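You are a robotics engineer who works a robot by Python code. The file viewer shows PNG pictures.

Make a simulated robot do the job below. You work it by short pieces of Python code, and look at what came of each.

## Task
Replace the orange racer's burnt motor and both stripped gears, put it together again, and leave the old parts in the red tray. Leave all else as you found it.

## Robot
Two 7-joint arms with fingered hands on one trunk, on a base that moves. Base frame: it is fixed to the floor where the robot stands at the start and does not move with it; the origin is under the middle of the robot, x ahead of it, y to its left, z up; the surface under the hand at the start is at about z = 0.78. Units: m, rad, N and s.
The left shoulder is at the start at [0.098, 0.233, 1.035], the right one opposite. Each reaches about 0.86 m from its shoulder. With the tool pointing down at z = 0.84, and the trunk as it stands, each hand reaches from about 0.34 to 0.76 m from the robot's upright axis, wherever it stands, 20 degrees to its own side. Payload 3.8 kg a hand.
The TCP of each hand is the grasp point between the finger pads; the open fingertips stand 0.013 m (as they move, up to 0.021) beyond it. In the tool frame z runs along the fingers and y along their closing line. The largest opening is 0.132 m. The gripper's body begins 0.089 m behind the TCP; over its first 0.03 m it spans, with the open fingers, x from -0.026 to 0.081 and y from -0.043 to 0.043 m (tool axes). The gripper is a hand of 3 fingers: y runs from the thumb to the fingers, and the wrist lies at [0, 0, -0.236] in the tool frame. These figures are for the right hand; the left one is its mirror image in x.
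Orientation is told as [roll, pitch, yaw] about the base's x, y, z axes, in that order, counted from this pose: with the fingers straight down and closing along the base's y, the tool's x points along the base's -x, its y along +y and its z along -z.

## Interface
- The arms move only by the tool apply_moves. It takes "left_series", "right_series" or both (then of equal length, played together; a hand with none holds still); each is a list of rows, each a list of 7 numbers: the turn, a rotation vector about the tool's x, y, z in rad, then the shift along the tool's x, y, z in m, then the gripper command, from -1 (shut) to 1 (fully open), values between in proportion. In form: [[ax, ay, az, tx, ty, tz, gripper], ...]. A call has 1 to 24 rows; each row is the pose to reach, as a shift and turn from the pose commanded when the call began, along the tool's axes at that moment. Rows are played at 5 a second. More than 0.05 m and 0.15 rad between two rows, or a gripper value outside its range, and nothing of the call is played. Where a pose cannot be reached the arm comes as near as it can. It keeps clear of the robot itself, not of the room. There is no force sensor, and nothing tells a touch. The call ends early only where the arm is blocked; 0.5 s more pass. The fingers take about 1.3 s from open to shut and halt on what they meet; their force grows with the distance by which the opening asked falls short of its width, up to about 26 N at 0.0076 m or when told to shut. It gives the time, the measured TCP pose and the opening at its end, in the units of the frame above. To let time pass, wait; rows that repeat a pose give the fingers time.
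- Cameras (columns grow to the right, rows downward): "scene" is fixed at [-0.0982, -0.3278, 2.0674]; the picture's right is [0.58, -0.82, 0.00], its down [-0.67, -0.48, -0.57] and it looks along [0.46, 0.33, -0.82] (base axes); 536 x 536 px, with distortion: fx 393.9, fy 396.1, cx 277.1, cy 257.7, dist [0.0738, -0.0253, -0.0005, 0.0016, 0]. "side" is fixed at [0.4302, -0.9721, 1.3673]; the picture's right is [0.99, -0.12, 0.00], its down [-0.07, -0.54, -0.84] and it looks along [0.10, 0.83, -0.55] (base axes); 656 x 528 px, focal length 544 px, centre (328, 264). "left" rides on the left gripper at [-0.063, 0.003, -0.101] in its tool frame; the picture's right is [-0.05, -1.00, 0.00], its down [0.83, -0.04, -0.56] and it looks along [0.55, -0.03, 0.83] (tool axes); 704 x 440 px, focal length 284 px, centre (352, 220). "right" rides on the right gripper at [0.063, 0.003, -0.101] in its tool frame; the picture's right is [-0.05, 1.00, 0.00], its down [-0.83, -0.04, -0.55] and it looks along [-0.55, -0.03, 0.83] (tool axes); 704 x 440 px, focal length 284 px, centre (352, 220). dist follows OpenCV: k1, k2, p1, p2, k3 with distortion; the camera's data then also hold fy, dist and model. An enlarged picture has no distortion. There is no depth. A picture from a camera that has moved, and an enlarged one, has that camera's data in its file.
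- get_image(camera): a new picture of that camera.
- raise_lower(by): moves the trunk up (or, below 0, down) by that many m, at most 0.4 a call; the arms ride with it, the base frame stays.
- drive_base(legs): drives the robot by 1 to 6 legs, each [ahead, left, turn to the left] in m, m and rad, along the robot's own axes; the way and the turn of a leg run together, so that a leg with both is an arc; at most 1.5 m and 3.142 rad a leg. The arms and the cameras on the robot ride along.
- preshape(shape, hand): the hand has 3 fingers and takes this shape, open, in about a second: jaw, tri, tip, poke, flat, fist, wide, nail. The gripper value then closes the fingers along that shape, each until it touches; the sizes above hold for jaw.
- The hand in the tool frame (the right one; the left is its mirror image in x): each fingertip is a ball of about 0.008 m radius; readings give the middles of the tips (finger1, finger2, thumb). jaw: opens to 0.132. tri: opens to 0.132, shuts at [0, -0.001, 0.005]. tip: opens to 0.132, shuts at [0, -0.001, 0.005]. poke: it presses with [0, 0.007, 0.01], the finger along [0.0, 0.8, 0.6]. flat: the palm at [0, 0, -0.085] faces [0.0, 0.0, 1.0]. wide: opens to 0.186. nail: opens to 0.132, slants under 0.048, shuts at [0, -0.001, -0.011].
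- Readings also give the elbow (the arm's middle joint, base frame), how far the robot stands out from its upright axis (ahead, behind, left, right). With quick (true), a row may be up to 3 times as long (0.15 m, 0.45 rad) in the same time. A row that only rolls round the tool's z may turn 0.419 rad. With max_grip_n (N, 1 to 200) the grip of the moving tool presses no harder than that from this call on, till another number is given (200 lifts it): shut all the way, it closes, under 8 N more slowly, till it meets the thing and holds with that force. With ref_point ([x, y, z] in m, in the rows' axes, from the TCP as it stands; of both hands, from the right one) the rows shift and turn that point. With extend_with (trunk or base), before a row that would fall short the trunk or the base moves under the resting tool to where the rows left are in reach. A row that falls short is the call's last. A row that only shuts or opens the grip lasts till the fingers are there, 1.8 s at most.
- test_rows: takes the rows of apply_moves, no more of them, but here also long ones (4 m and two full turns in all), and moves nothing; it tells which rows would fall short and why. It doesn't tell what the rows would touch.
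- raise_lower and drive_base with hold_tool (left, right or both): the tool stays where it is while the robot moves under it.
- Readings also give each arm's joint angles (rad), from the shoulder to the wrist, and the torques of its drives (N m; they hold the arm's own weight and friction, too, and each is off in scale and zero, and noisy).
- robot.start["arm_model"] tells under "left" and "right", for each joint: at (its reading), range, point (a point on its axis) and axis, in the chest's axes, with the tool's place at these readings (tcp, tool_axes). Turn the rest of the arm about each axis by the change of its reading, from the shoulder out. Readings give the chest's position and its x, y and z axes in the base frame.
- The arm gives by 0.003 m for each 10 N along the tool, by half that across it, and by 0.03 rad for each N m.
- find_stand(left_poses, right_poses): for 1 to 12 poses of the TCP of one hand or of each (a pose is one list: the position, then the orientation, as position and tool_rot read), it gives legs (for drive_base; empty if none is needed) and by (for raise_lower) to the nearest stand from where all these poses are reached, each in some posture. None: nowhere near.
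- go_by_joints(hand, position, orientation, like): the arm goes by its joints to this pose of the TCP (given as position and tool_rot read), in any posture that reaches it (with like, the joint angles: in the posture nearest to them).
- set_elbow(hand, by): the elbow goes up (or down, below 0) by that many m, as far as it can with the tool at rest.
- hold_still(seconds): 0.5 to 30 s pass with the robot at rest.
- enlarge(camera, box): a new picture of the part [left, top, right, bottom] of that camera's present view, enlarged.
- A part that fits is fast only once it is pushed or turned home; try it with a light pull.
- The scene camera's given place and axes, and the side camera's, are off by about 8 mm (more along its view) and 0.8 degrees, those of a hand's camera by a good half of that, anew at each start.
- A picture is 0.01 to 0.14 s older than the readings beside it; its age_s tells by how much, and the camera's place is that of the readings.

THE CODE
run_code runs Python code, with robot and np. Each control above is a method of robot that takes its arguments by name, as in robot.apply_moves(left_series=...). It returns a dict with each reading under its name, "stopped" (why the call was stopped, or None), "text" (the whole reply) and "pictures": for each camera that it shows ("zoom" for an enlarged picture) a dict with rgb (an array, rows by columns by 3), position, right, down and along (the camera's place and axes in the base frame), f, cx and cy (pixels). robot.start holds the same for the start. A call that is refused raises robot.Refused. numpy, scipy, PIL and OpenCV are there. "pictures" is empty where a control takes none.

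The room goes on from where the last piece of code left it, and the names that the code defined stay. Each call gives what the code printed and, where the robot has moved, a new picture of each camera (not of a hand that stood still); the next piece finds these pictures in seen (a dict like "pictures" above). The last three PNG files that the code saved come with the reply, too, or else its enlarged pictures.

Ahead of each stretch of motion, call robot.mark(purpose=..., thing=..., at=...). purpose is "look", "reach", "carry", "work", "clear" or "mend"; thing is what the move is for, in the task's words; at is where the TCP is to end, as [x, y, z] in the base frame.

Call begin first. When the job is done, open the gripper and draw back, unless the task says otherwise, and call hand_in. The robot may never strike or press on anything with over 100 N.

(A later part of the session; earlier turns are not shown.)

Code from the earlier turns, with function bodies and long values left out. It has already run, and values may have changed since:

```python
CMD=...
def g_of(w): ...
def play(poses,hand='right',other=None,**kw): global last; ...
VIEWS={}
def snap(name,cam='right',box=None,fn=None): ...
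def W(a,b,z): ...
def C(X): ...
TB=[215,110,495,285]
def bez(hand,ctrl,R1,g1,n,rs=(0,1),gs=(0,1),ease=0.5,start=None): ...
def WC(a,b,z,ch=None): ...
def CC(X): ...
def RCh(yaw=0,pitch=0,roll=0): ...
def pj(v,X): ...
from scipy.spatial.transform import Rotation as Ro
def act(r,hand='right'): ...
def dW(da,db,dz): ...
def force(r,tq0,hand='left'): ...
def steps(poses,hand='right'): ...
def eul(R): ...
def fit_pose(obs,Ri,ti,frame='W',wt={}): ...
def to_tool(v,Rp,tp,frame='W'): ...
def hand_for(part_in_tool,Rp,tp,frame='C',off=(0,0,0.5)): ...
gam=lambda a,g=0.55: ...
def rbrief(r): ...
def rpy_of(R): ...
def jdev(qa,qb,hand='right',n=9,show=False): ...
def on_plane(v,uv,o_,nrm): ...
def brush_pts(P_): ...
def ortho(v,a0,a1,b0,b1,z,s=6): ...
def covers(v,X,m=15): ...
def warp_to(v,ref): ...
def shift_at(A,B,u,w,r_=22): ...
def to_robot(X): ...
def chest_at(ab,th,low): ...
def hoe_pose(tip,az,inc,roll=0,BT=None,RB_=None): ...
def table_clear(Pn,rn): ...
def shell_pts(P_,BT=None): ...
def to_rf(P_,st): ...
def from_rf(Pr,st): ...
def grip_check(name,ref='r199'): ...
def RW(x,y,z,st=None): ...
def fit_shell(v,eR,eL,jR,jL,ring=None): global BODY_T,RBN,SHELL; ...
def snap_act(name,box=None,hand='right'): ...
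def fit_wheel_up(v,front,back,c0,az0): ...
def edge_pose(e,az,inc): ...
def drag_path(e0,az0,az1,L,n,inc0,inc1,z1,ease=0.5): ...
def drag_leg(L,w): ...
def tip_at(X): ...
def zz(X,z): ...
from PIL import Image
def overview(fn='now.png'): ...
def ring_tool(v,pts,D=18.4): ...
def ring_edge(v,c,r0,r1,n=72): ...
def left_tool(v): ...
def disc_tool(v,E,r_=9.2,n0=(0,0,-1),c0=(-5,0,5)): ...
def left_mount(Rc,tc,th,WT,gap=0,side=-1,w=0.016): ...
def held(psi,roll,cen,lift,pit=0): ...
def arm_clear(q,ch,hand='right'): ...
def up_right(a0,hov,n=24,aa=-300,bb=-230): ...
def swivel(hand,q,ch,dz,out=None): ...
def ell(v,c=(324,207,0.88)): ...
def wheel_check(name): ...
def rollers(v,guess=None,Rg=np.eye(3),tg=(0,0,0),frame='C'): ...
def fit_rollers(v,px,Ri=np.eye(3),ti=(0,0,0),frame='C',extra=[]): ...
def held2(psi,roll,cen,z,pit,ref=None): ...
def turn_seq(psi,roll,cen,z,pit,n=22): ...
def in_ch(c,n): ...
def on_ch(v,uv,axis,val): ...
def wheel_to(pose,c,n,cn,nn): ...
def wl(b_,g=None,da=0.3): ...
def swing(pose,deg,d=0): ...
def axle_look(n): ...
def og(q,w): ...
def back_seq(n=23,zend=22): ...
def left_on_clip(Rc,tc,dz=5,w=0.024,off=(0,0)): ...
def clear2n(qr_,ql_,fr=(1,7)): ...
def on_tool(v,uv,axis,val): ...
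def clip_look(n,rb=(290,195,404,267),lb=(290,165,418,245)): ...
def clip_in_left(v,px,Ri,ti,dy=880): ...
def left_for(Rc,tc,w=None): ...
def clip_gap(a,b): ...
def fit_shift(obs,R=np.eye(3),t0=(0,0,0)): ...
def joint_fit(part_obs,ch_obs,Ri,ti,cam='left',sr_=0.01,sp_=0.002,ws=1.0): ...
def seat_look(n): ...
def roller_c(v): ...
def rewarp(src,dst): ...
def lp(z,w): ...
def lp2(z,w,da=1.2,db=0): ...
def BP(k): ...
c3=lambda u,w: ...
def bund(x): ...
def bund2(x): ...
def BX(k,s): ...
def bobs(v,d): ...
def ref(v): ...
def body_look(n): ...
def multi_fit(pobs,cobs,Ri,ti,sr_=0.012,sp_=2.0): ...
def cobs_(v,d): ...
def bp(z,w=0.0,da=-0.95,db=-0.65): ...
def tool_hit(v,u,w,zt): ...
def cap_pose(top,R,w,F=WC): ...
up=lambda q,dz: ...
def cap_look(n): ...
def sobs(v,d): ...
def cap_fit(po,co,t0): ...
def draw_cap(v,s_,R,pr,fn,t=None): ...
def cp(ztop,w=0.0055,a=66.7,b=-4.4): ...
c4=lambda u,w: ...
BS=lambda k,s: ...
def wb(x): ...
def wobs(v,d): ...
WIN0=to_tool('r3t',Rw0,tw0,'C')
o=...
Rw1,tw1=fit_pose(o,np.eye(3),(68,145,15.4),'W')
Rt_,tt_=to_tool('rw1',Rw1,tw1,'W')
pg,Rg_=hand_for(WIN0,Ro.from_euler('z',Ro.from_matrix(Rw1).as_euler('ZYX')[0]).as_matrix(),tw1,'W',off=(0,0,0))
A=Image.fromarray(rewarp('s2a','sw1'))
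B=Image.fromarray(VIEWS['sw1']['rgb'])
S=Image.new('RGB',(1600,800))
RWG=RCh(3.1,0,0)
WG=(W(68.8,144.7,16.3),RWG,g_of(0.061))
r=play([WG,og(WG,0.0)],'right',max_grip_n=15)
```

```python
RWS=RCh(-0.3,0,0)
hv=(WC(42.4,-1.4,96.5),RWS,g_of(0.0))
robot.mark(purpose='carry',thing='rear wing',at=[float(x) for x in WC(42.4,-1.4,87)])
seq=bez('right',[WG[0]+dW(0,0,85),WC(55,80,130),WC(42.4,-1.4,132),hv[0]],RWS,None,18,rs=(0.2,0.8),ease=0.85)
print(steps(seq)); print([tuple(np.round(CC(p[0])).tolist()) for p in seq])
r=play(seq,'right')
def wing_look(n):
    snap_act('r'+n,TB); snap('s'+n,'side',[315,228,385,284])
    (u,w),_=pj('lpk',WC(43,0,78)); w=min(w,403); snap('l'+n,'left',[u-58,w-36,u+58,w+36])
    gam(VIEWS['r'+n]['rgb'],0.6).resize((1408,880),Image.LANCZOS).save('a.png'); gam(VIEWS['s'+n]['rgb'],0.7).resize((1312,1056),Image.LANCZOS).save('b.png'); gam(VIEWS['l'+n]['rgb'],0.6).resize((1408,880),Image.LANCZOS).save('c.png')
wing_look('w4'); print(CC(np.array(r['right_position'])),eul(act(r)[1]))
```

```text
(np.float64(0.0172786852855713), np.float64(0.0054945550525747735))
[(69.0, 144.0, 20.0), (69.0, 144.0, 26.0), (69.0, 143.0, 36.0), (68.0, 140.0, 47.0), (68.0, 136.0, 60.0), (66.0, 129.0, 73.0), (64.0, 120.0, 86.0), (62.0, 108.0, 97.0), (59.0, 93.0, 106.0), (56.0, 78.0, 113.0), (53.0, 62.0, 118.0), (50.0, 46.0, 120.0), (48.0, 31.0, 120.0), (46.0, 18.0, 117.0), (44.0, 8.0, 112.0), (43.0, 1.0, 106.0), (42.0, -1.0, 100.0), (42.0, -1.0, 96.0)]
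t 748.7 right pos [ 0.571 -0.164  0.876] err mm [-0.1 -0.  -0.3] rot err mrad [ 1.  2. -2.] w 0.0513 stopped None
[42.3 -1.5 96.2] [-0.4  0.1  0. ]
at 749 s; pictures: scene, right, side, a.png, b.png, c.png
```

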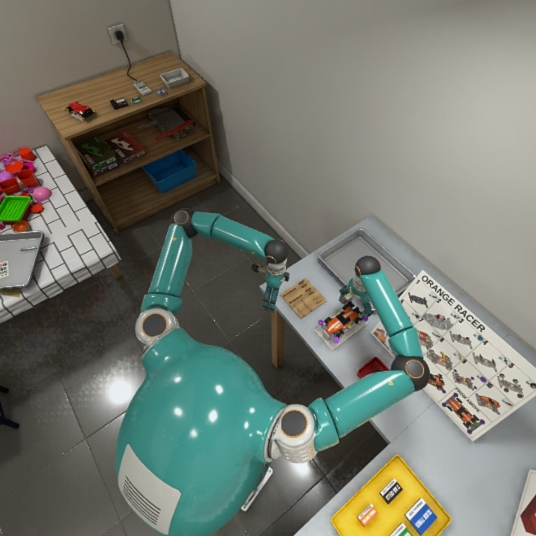

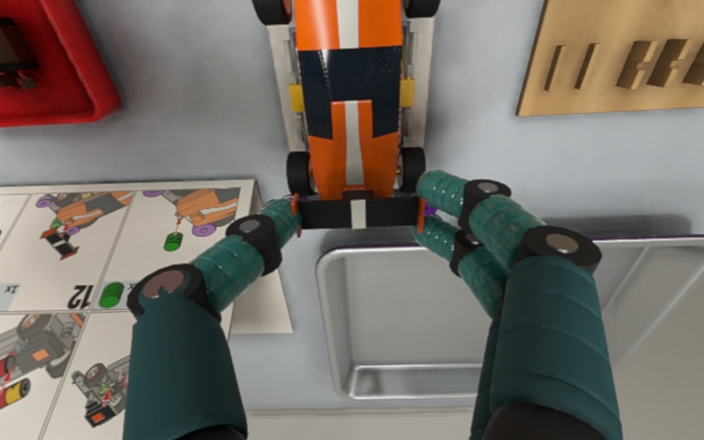

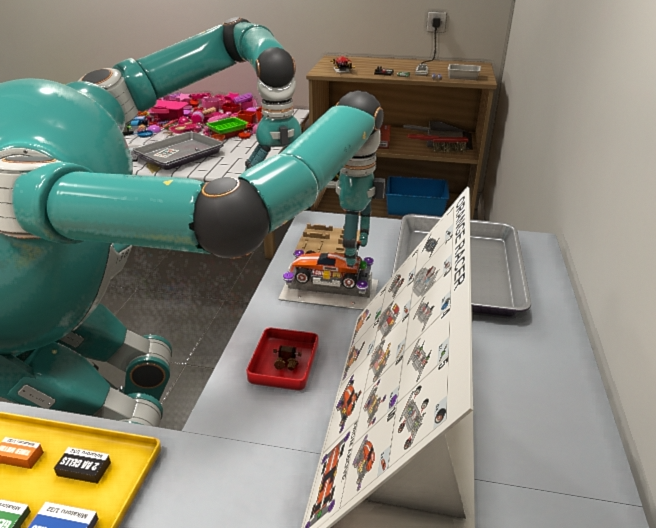

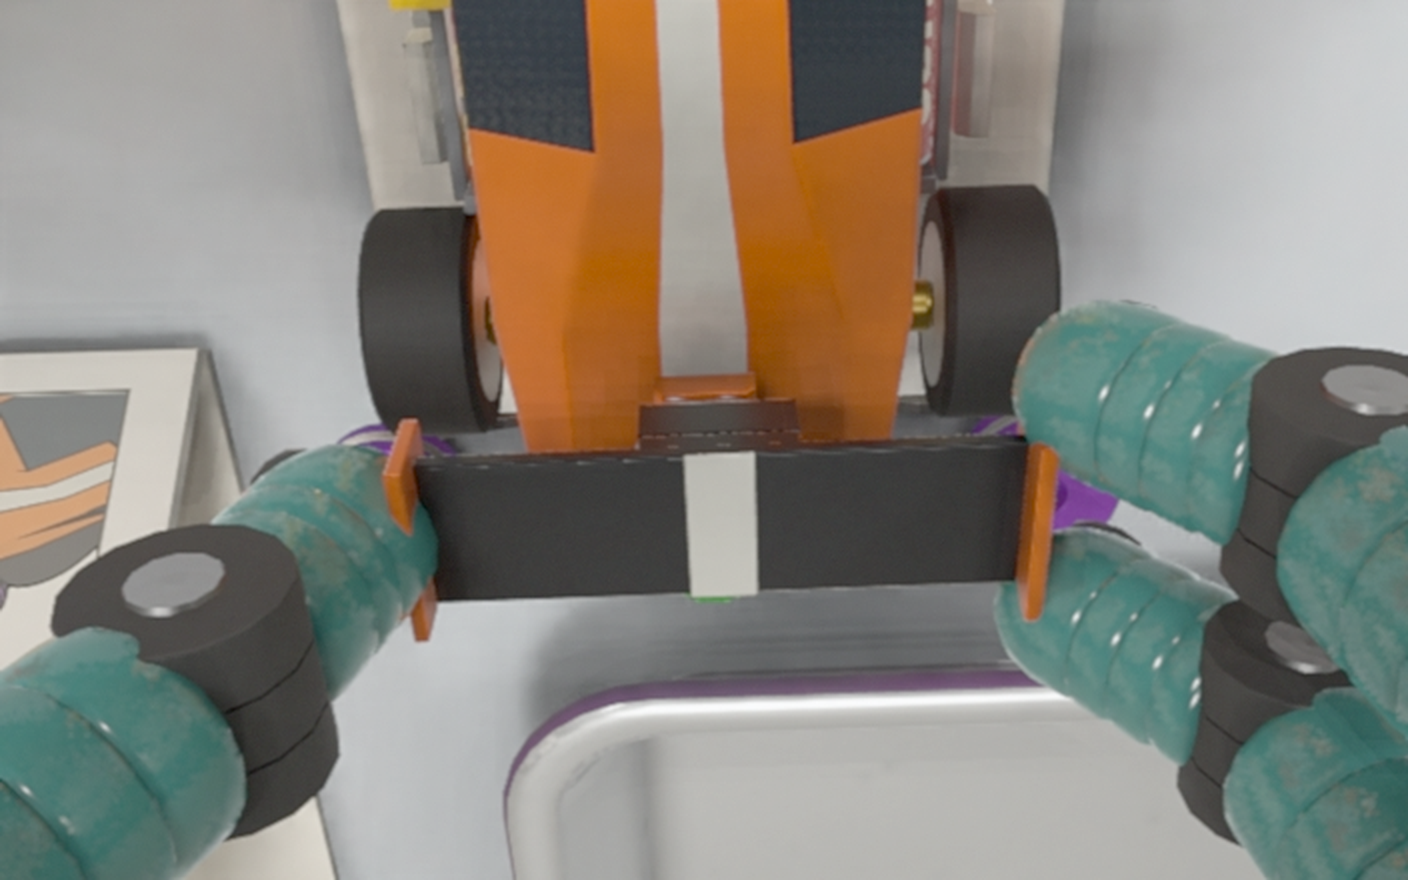

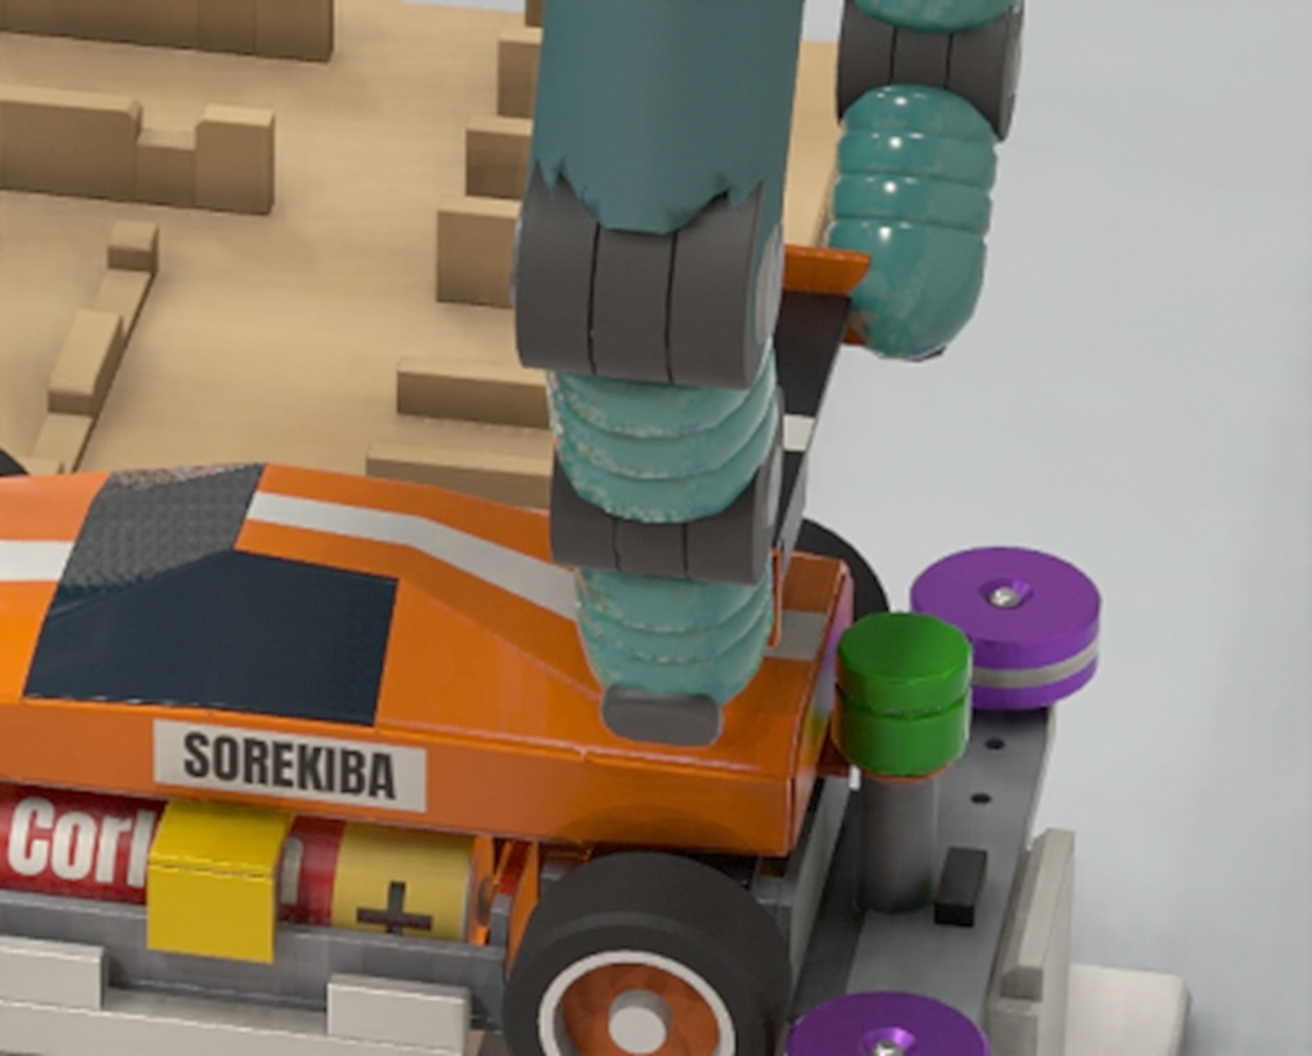

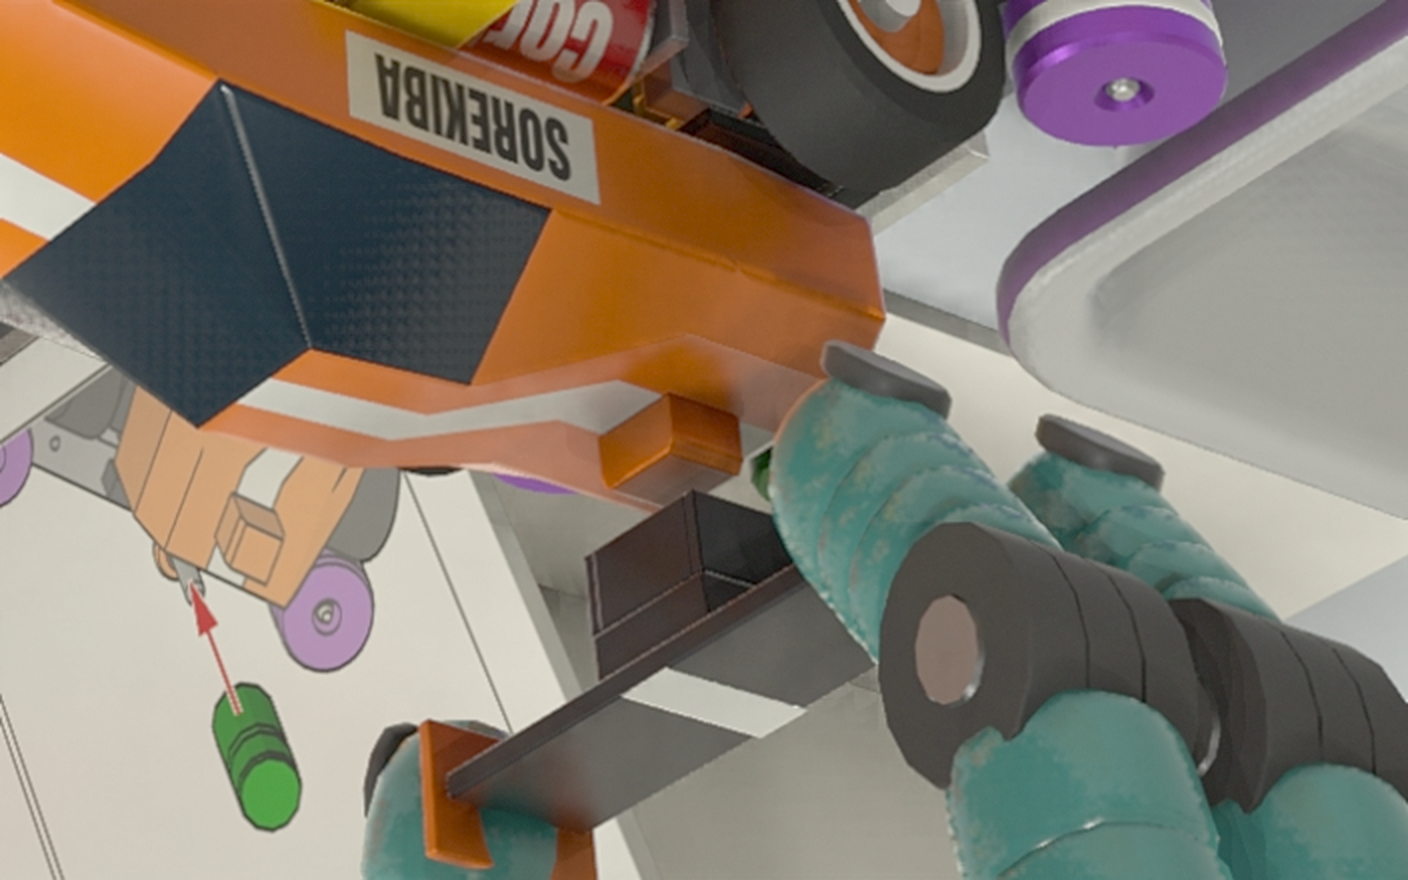

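```python
wo_r={('sF',-1):(684,454),('sF',1):(755,452),('sR',-1):(691,597),('sR',1):(759,595),('pF',-1):(385,472),('pF',1):(1058,448),('pR',-1):(416,641),('pR',1):(1040,619),('pFb',-1):(401,421),('bR',-1):(439,601),('kF',-1):(640,405),('kF',1):(795,399)}
po=wobs('rw4',wo_r)+wobs('lw4',{('sF',1):(666,669),('sF',-1):(625,696),('sR',1):(804,708),('sR',-1):(755,737),('kF',1):(692,491),('kF',-1):(585,558),('pF',-1):(425,852)})+wobs('sw4',{('pR',1):(869,255),('sR',1):(813,419),('sR',-1):(807,450)})
co=sobs('rw4',{('roofR',-1):(595,153),('roofR',1):(794,143),('winR',-1):(469,128),('winR',1):(921,107),('stubF',-1):(657,378),('stubF',1):(755,374)})
co+=sobs('lw4',{('winF',1):(218,79),('roofF',1):(310,349),('roofF',-1):(198,427),('roofR',1):(471,384),('winR',1):(551,209),('winS',1):(95,203),('winS',-1):(50,238),('stubF',1):(668,393)})+cobs_('lw4',{'RL':(1122,89)})
co+=sobs('sw4',{('winF',-1):(24,696),('winR',-1):(374,725),('roofR',-1):(398,580),('roofF',-1):(234,550),('roofF',1):(266,464),('rearT',-1):(787,777),('rearB',-1):(786,855)})+cobs_('sw4',{'RL':(1004,597)})
Rp,tp=multi_fit(po,co,np.eye(3),(43,0,96))
print('socket bottom centre',np.round(tp+Rp@np.array([0,0,-15.2]),2))
Rq,tq=multi_fit([o for o in po if o[0]=='rw4'],[o for o in co if o[0]=='rw4'],np.eye(3),(43,0,96))
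```

```text
t [43.86  1.16 96.26] zyx [-0.29  0.29 -0.24] rms 0.78 res [0, 1, 0, 1, 0, -1, 0, -1, -1, 1, 1, -1, 0, 0, 0, -1, 0, 0, -1, 0, 0, 1, 0, 1, 1, -1, -3, 0, 2, 0, 2, 0, 0, 1, 0, 1, -1, 0, 0, 0, 1, 0, -1, 1, -1, -1, 0, 0, 1, 1, 0, 1, 0, 0, 0, 0, 0, 1, 0, -1, -1, 0, -1, 0, 0, 3, 2, -2, 0, 0, 1, 0, -1, -1, -1, 0, 1, -1, 0, -1, 0, 0, 0, 0, 0, 0, 1, 0, 0, 0]
   left [-0.24  0.42 -0.6 ] [-1.75 -2.56 -0.49]
   right [-0.16  0.33 -0.41] [-1.63 -0.7   0.24]
   side [-0.09  0.19 -0.38] [-0.51 -0.96  0.06]
socket bottom centre [43.78  1.1  81.06]
t [43.95  1.15 95.97] zyx [-0.15 -0.03 -0.06] rms 0.54 res [0, 1, 0, 1, 0, -1, 0, -1, -1, 0, 1, -1, 0, 0, 0, 0, 1, 0, -1, 0, 0, 1, 0, 1, -1, -1, 1, 0, 0, 1, 0, 1, 0, 0, 0, 0]
   right [-0.21  0.44 -0.47] [-1.76 -0.69  0.54]
at 749 s; pictures: none, as the robot has not moved
```

```python
def wp(z,w=0.0,a=41.7,b=-2.55): return (WC(a,b,z+0.25),RCh(-0.1,-0.1,0.1),g_of(w))
r=play([wp(95.2),wp(93.9),wp(93.2)],'right')
tqW=np.array(r['right_joint torques'])
wing_look('w5'); print(CC(np.array(r['right_position'])),eul(act(r)[1]))
```

```text
t 749.6 right pos [ 0.57  -0.165  0.874] err mm [ 0.2 -0.1  0.1] rot err mrad [-1.  2.  8.] w 0.0513 stopped None
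[41.9 -2.6 93.6] [ 0.3  0.  -0. ]
at 750 s; pictures: scene, side, a.png, b.png, c.png
```

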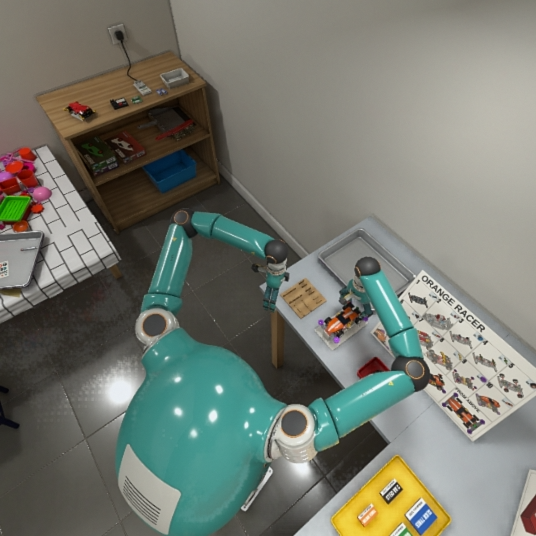

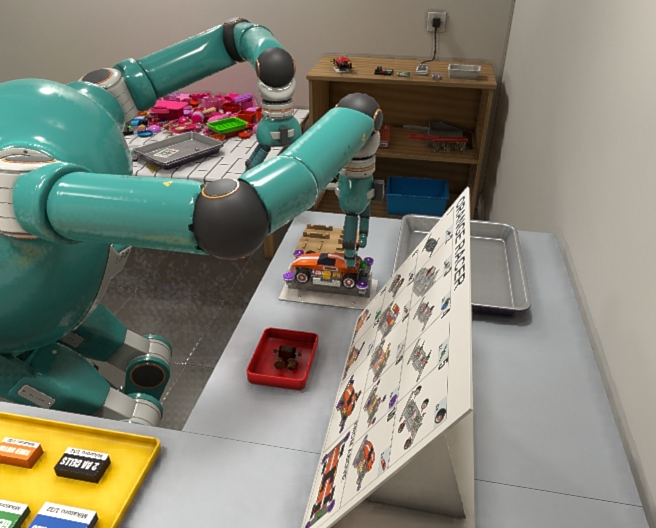

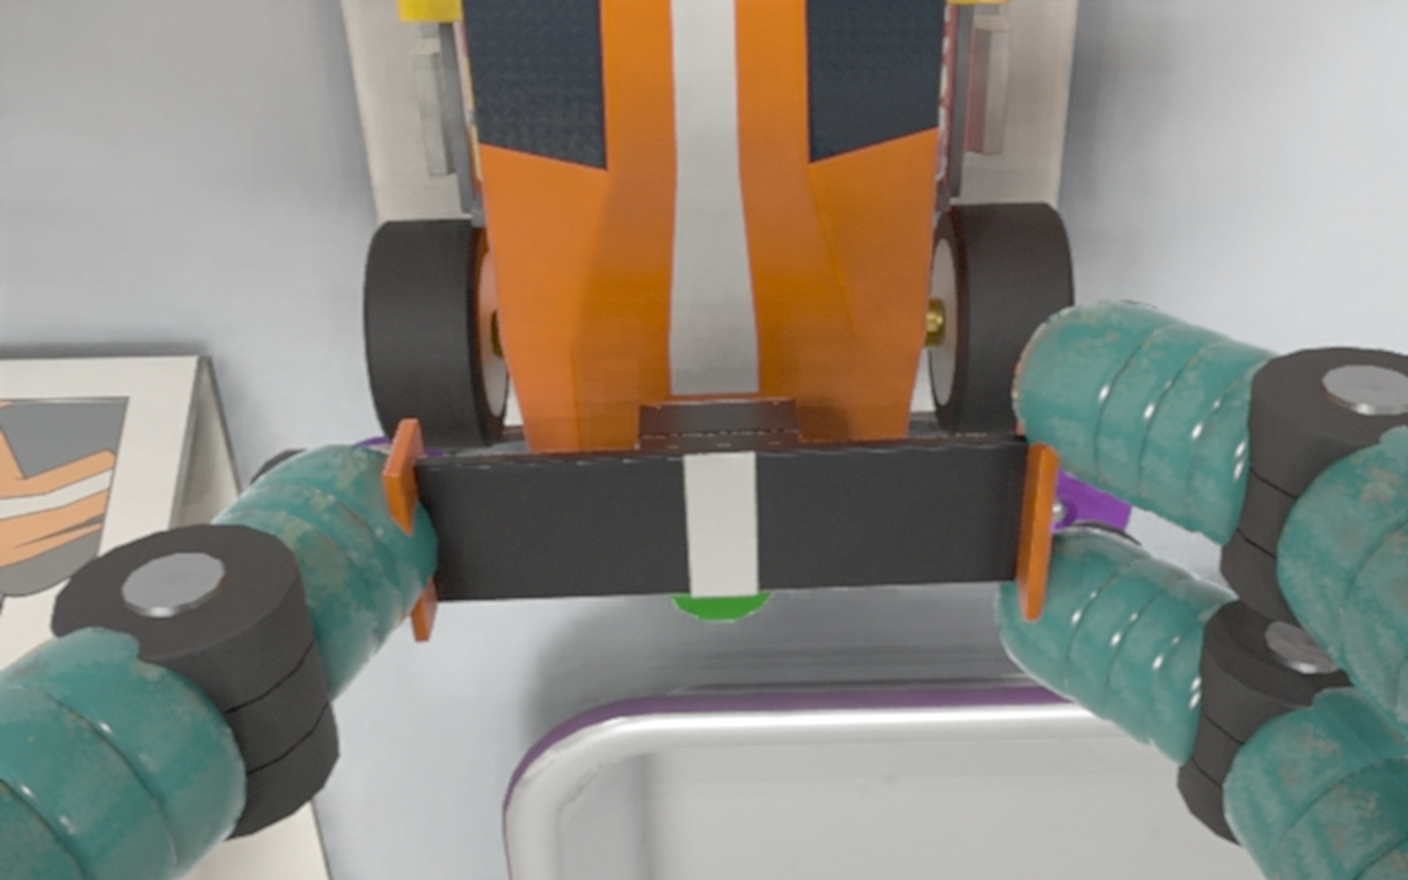

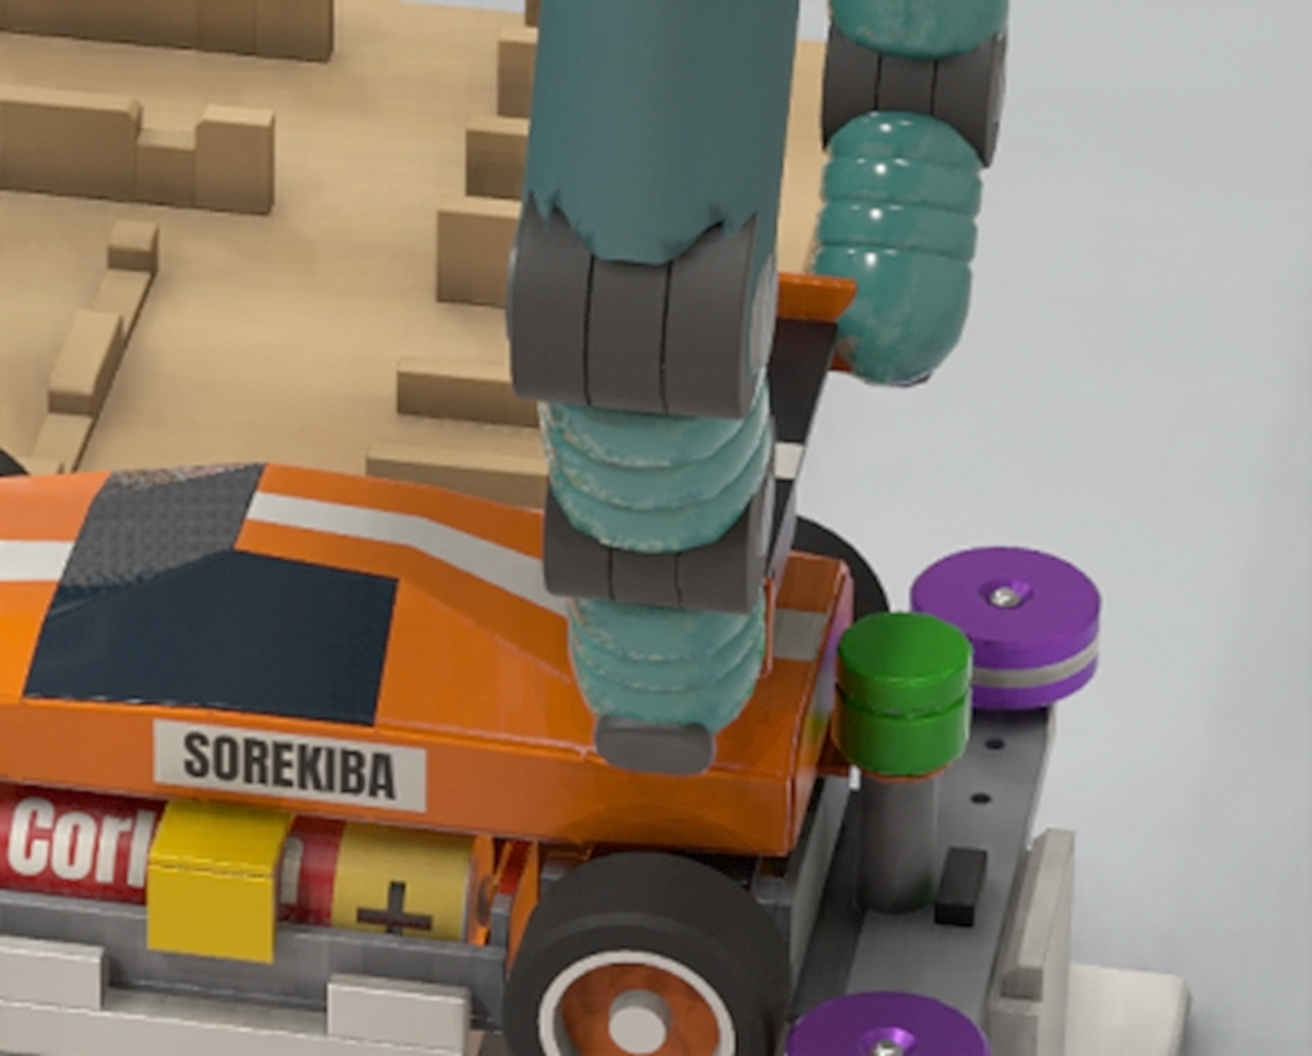

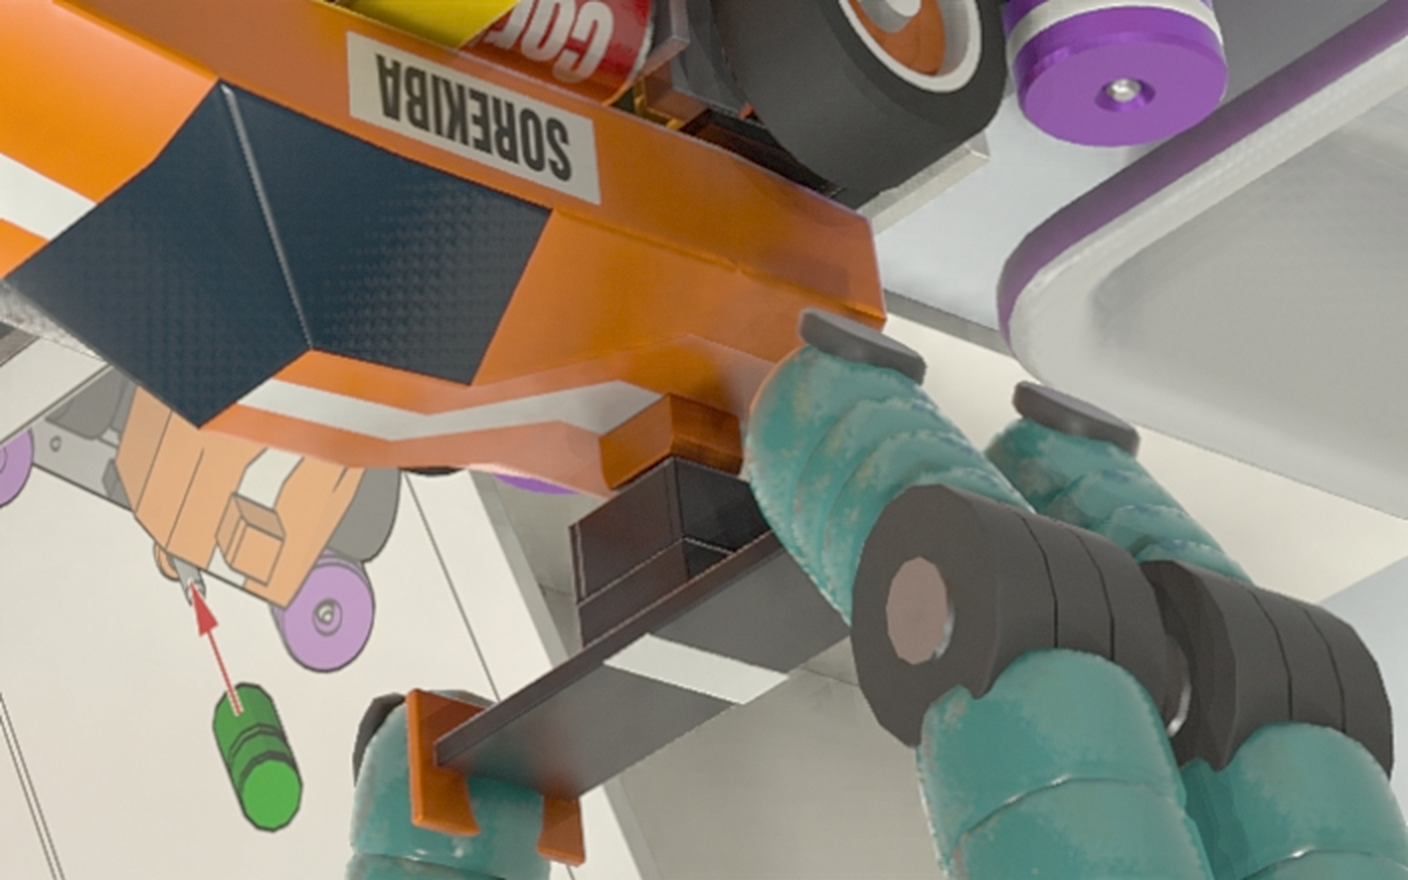

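```python
po=wobs('rw5',wo_r)+wobs('lw5',{('sF',1):(647,635),('sF',-1):(606,662),('sR',1):(786,674),('sR',-1):(737,703),('kF',1):(673,456),('kF',-1):(569,525),('pF',-1):(413,820)})+wobs('sw5',{('pR',1):(856,282),('sR',1):(803,447),('sR',-1):(797,478)})
co=sobs('rw5',{('roofR',-1):(608,171),('roofR',1):(811,164),('winR',-1):(478,143),('winR',1):(937,127),('stubF',-1):(667,393),('stubF',1):(767,391)})
co+=sobs('lw5',{('winF',1):(219,79),('roofF',1):(311,349),('roofF',-1):(199,428),('roofR',1):(472,385),('winR',1):(552,209),('winS',1):(96,203),('winS',-1):(51,238),('stubF',1):(668,393)})+cobs_('lw5',{'RL':(1122,90)})
co+=sobs('sw5',{('winF',-1):(24,696),('winR',-1):(374,725),('roofR',-1):(398,580),('roofF',-1):(234,550),('roofF',1):(266,464),('rearT',-1):(787,777),('rearB',-1):(786,855)})+cobs_('sw5',{'RL':(1004,597)})
Rp,tp=multi_fit(po,co,np.eye(3),(43,0,93))
print('socket bottom centre',np.round(tp+Rp@np.array([0,0,-15.2]),2))
```

```text
t [43.04  0.28 93.57] zyx [ 0.32  0.   -0.4 ] rms 0.84 res [0, 1, 0, 1, 0, -1, 0, -1, -1, 1, 1, 0, 0, 0, 0, -1, 0, 0, -1, 0, 0, 1, 0, 1, 1, -2, -2, 0, 1, 0, 2, 0, 1, 2, 0, 2, -2, 0, -1, 0, 1, 0, -1, 1, -1, -1, 0, -1, 1, 1, 1, 0, 0, 1, -1, 0, 0, 1, 0, -1, -1, 0, -1, 0, 0, 3, 2, -2, 0, 0, 1, 0, -1, -1, -1, 0, 1, -1, 0, -1, 0, 0, 0, 0, 0, 0, 1, 0, 0, 0]
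   left [-0.35  0.42 -0.68] [-1.74 -2.59 -0.47]
   right [-0.06  0.75 -0.26] [-1.37 -1.01  0.52]
   side [-0.06  0.23 -0.38] [-0.47 -1.18  0.22]
socket bottom centre [43.04  0.18 78.37]
at 750 s; pictures: none, as the robot has not moved
```

```python
def wp(z,w=0.0,a=41.8,b=-2.7): return (WC(a,b,z+0.0),RCh(-0.25,-0.1,0.3),g_of(w))
robot.mark(purpose='work',thing='rear wing',at=[float(x) for x in wp(86.9)[0]])
r=play([wp(92),wp(90.4),wp(88.7),wp(87),wp(85.6),wp(84.4)],'right')
wing_look('w6'); print(CC(np.array(r['right_position'])),eul(act(r)[1]),force(r,tqW,'right'))
```

```text
t 751.1 right pos [ 0.57  -0.166  0.867] err mm [ 0.3 -1.1  2.3] rot err mrad [-3. -1.  1.] w 0.0513 stopped None
[42.4 -3.6 86.7] [-0.2 -0.2  0.2] [ 0.7  1.1 -4.3]
at 751 s; pictures: scene, right, side, a.png, b.png, c.png
```

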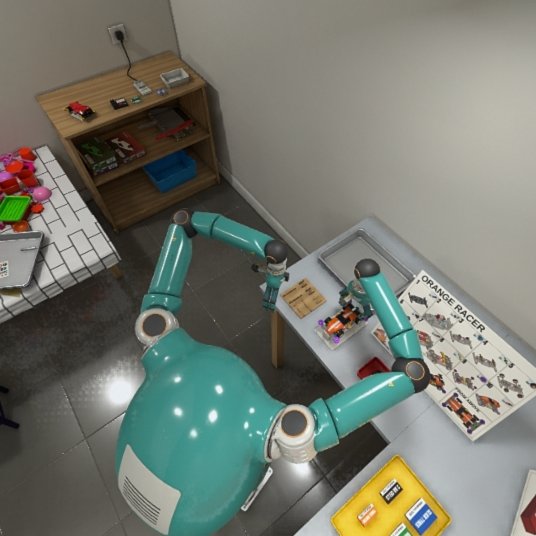

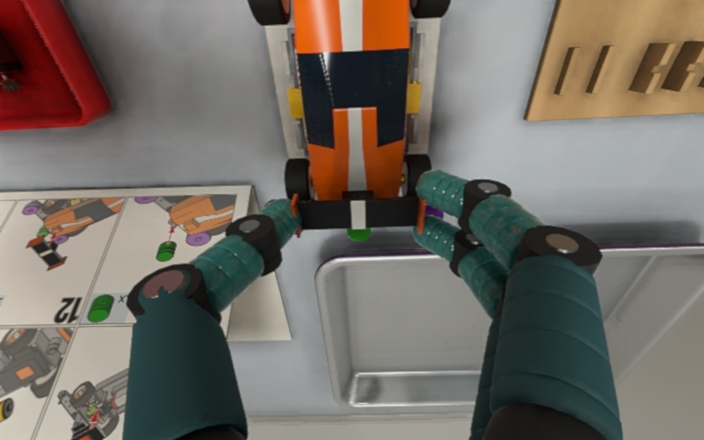

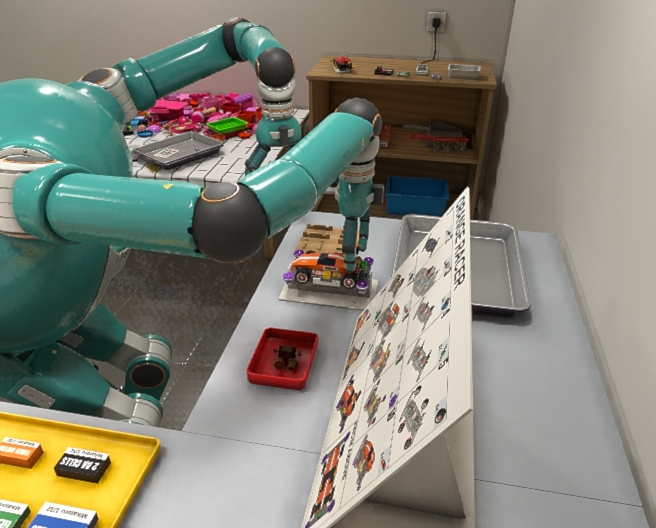

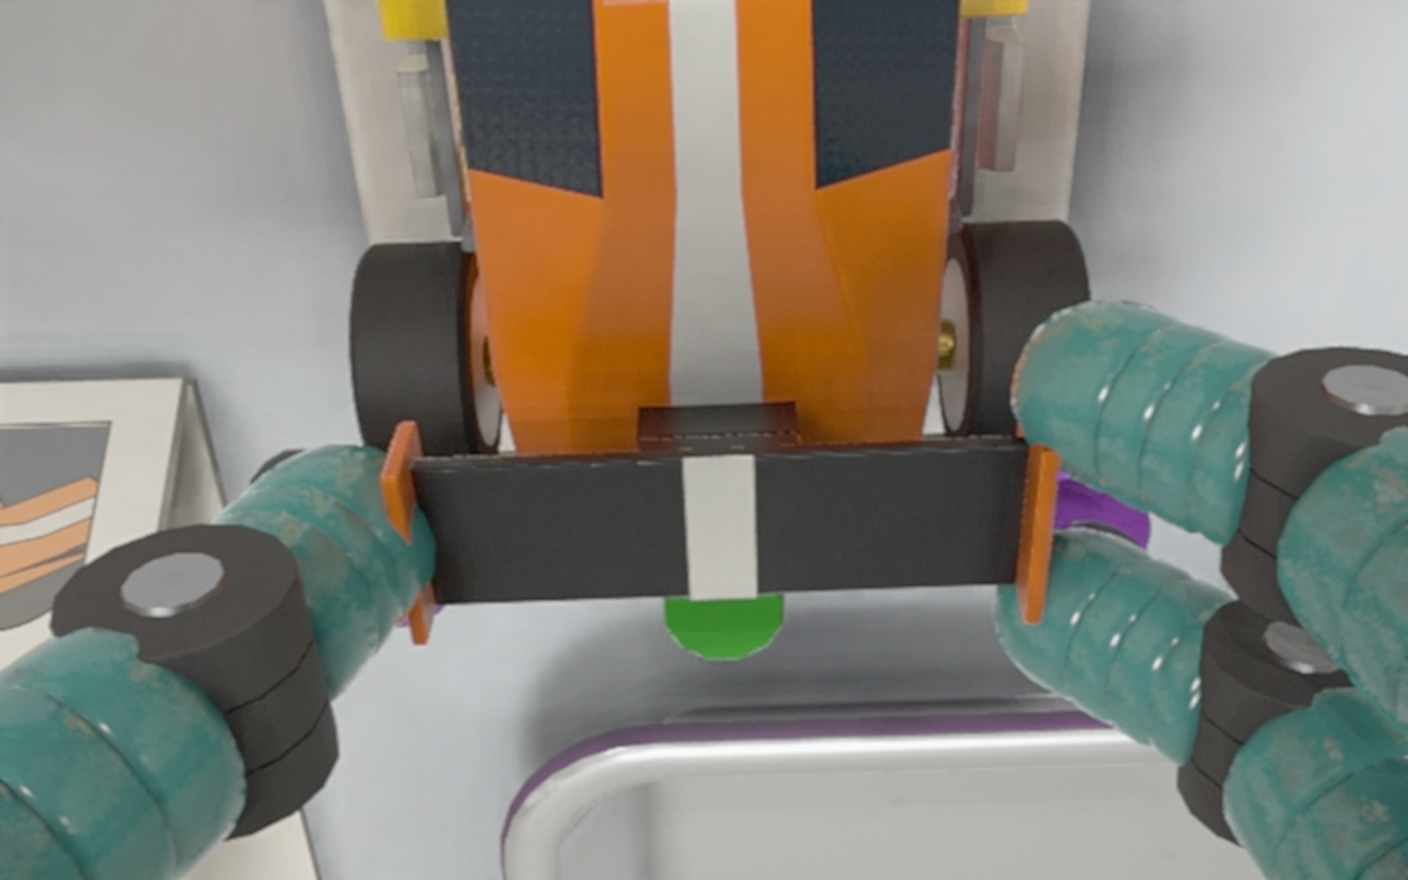

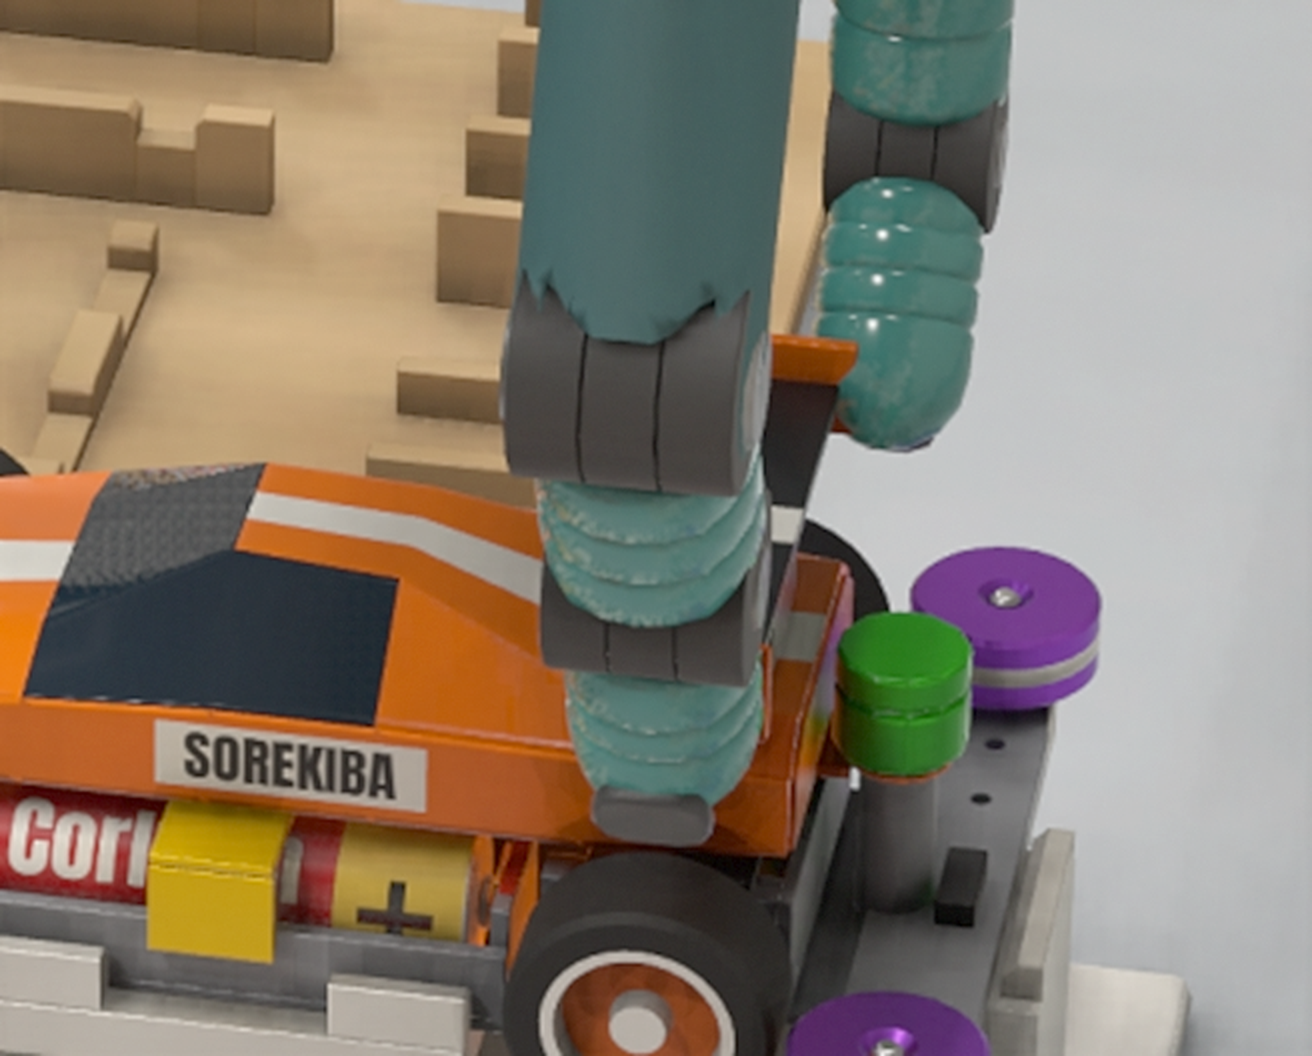

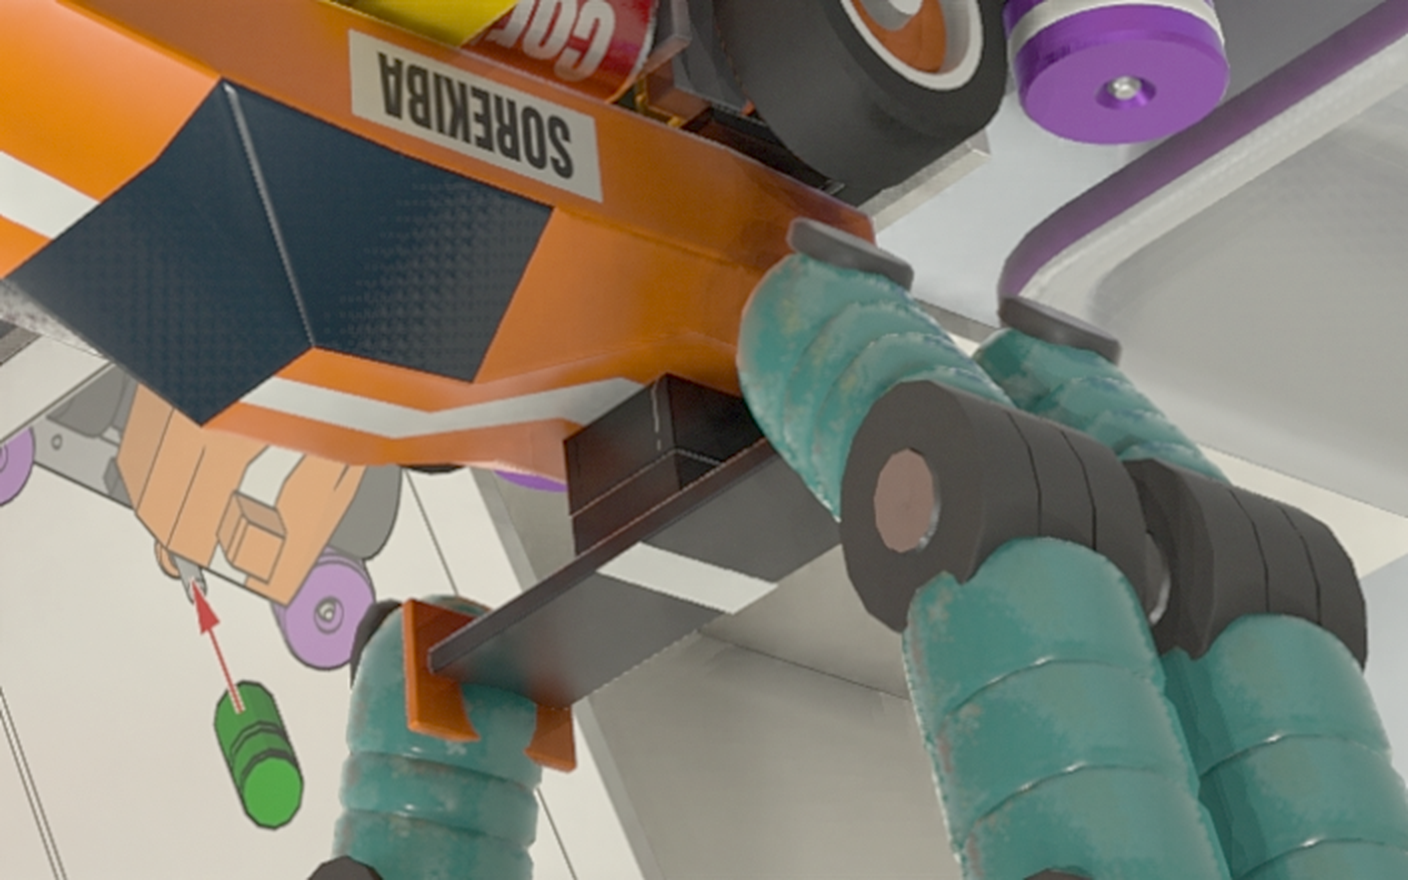

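```python
r=play([wp(86.5,b=-2.9),wp(88.5,b=-2.9),wp(90.3,b=-2.9)],'right')
wing_look('w7'); print(CC(np.array(r['right_position'])),eul(act(r)[1]),force(r,tqW,'right'))
```

```text
t 751.9 right pos [ 0.571 -0.166  0.87 ] err mm [ 1.2 -1.  -0.1] rot err mrad [-2.  0.  1.] w 0.0513 stopped None
[43.3 -3.5 90.2] [-0.2 -0.1  0.2] [ 0.9 -0.5  1.3]
at 752 s; pictures: scene, right, side, a.png, b.png, c.png
```

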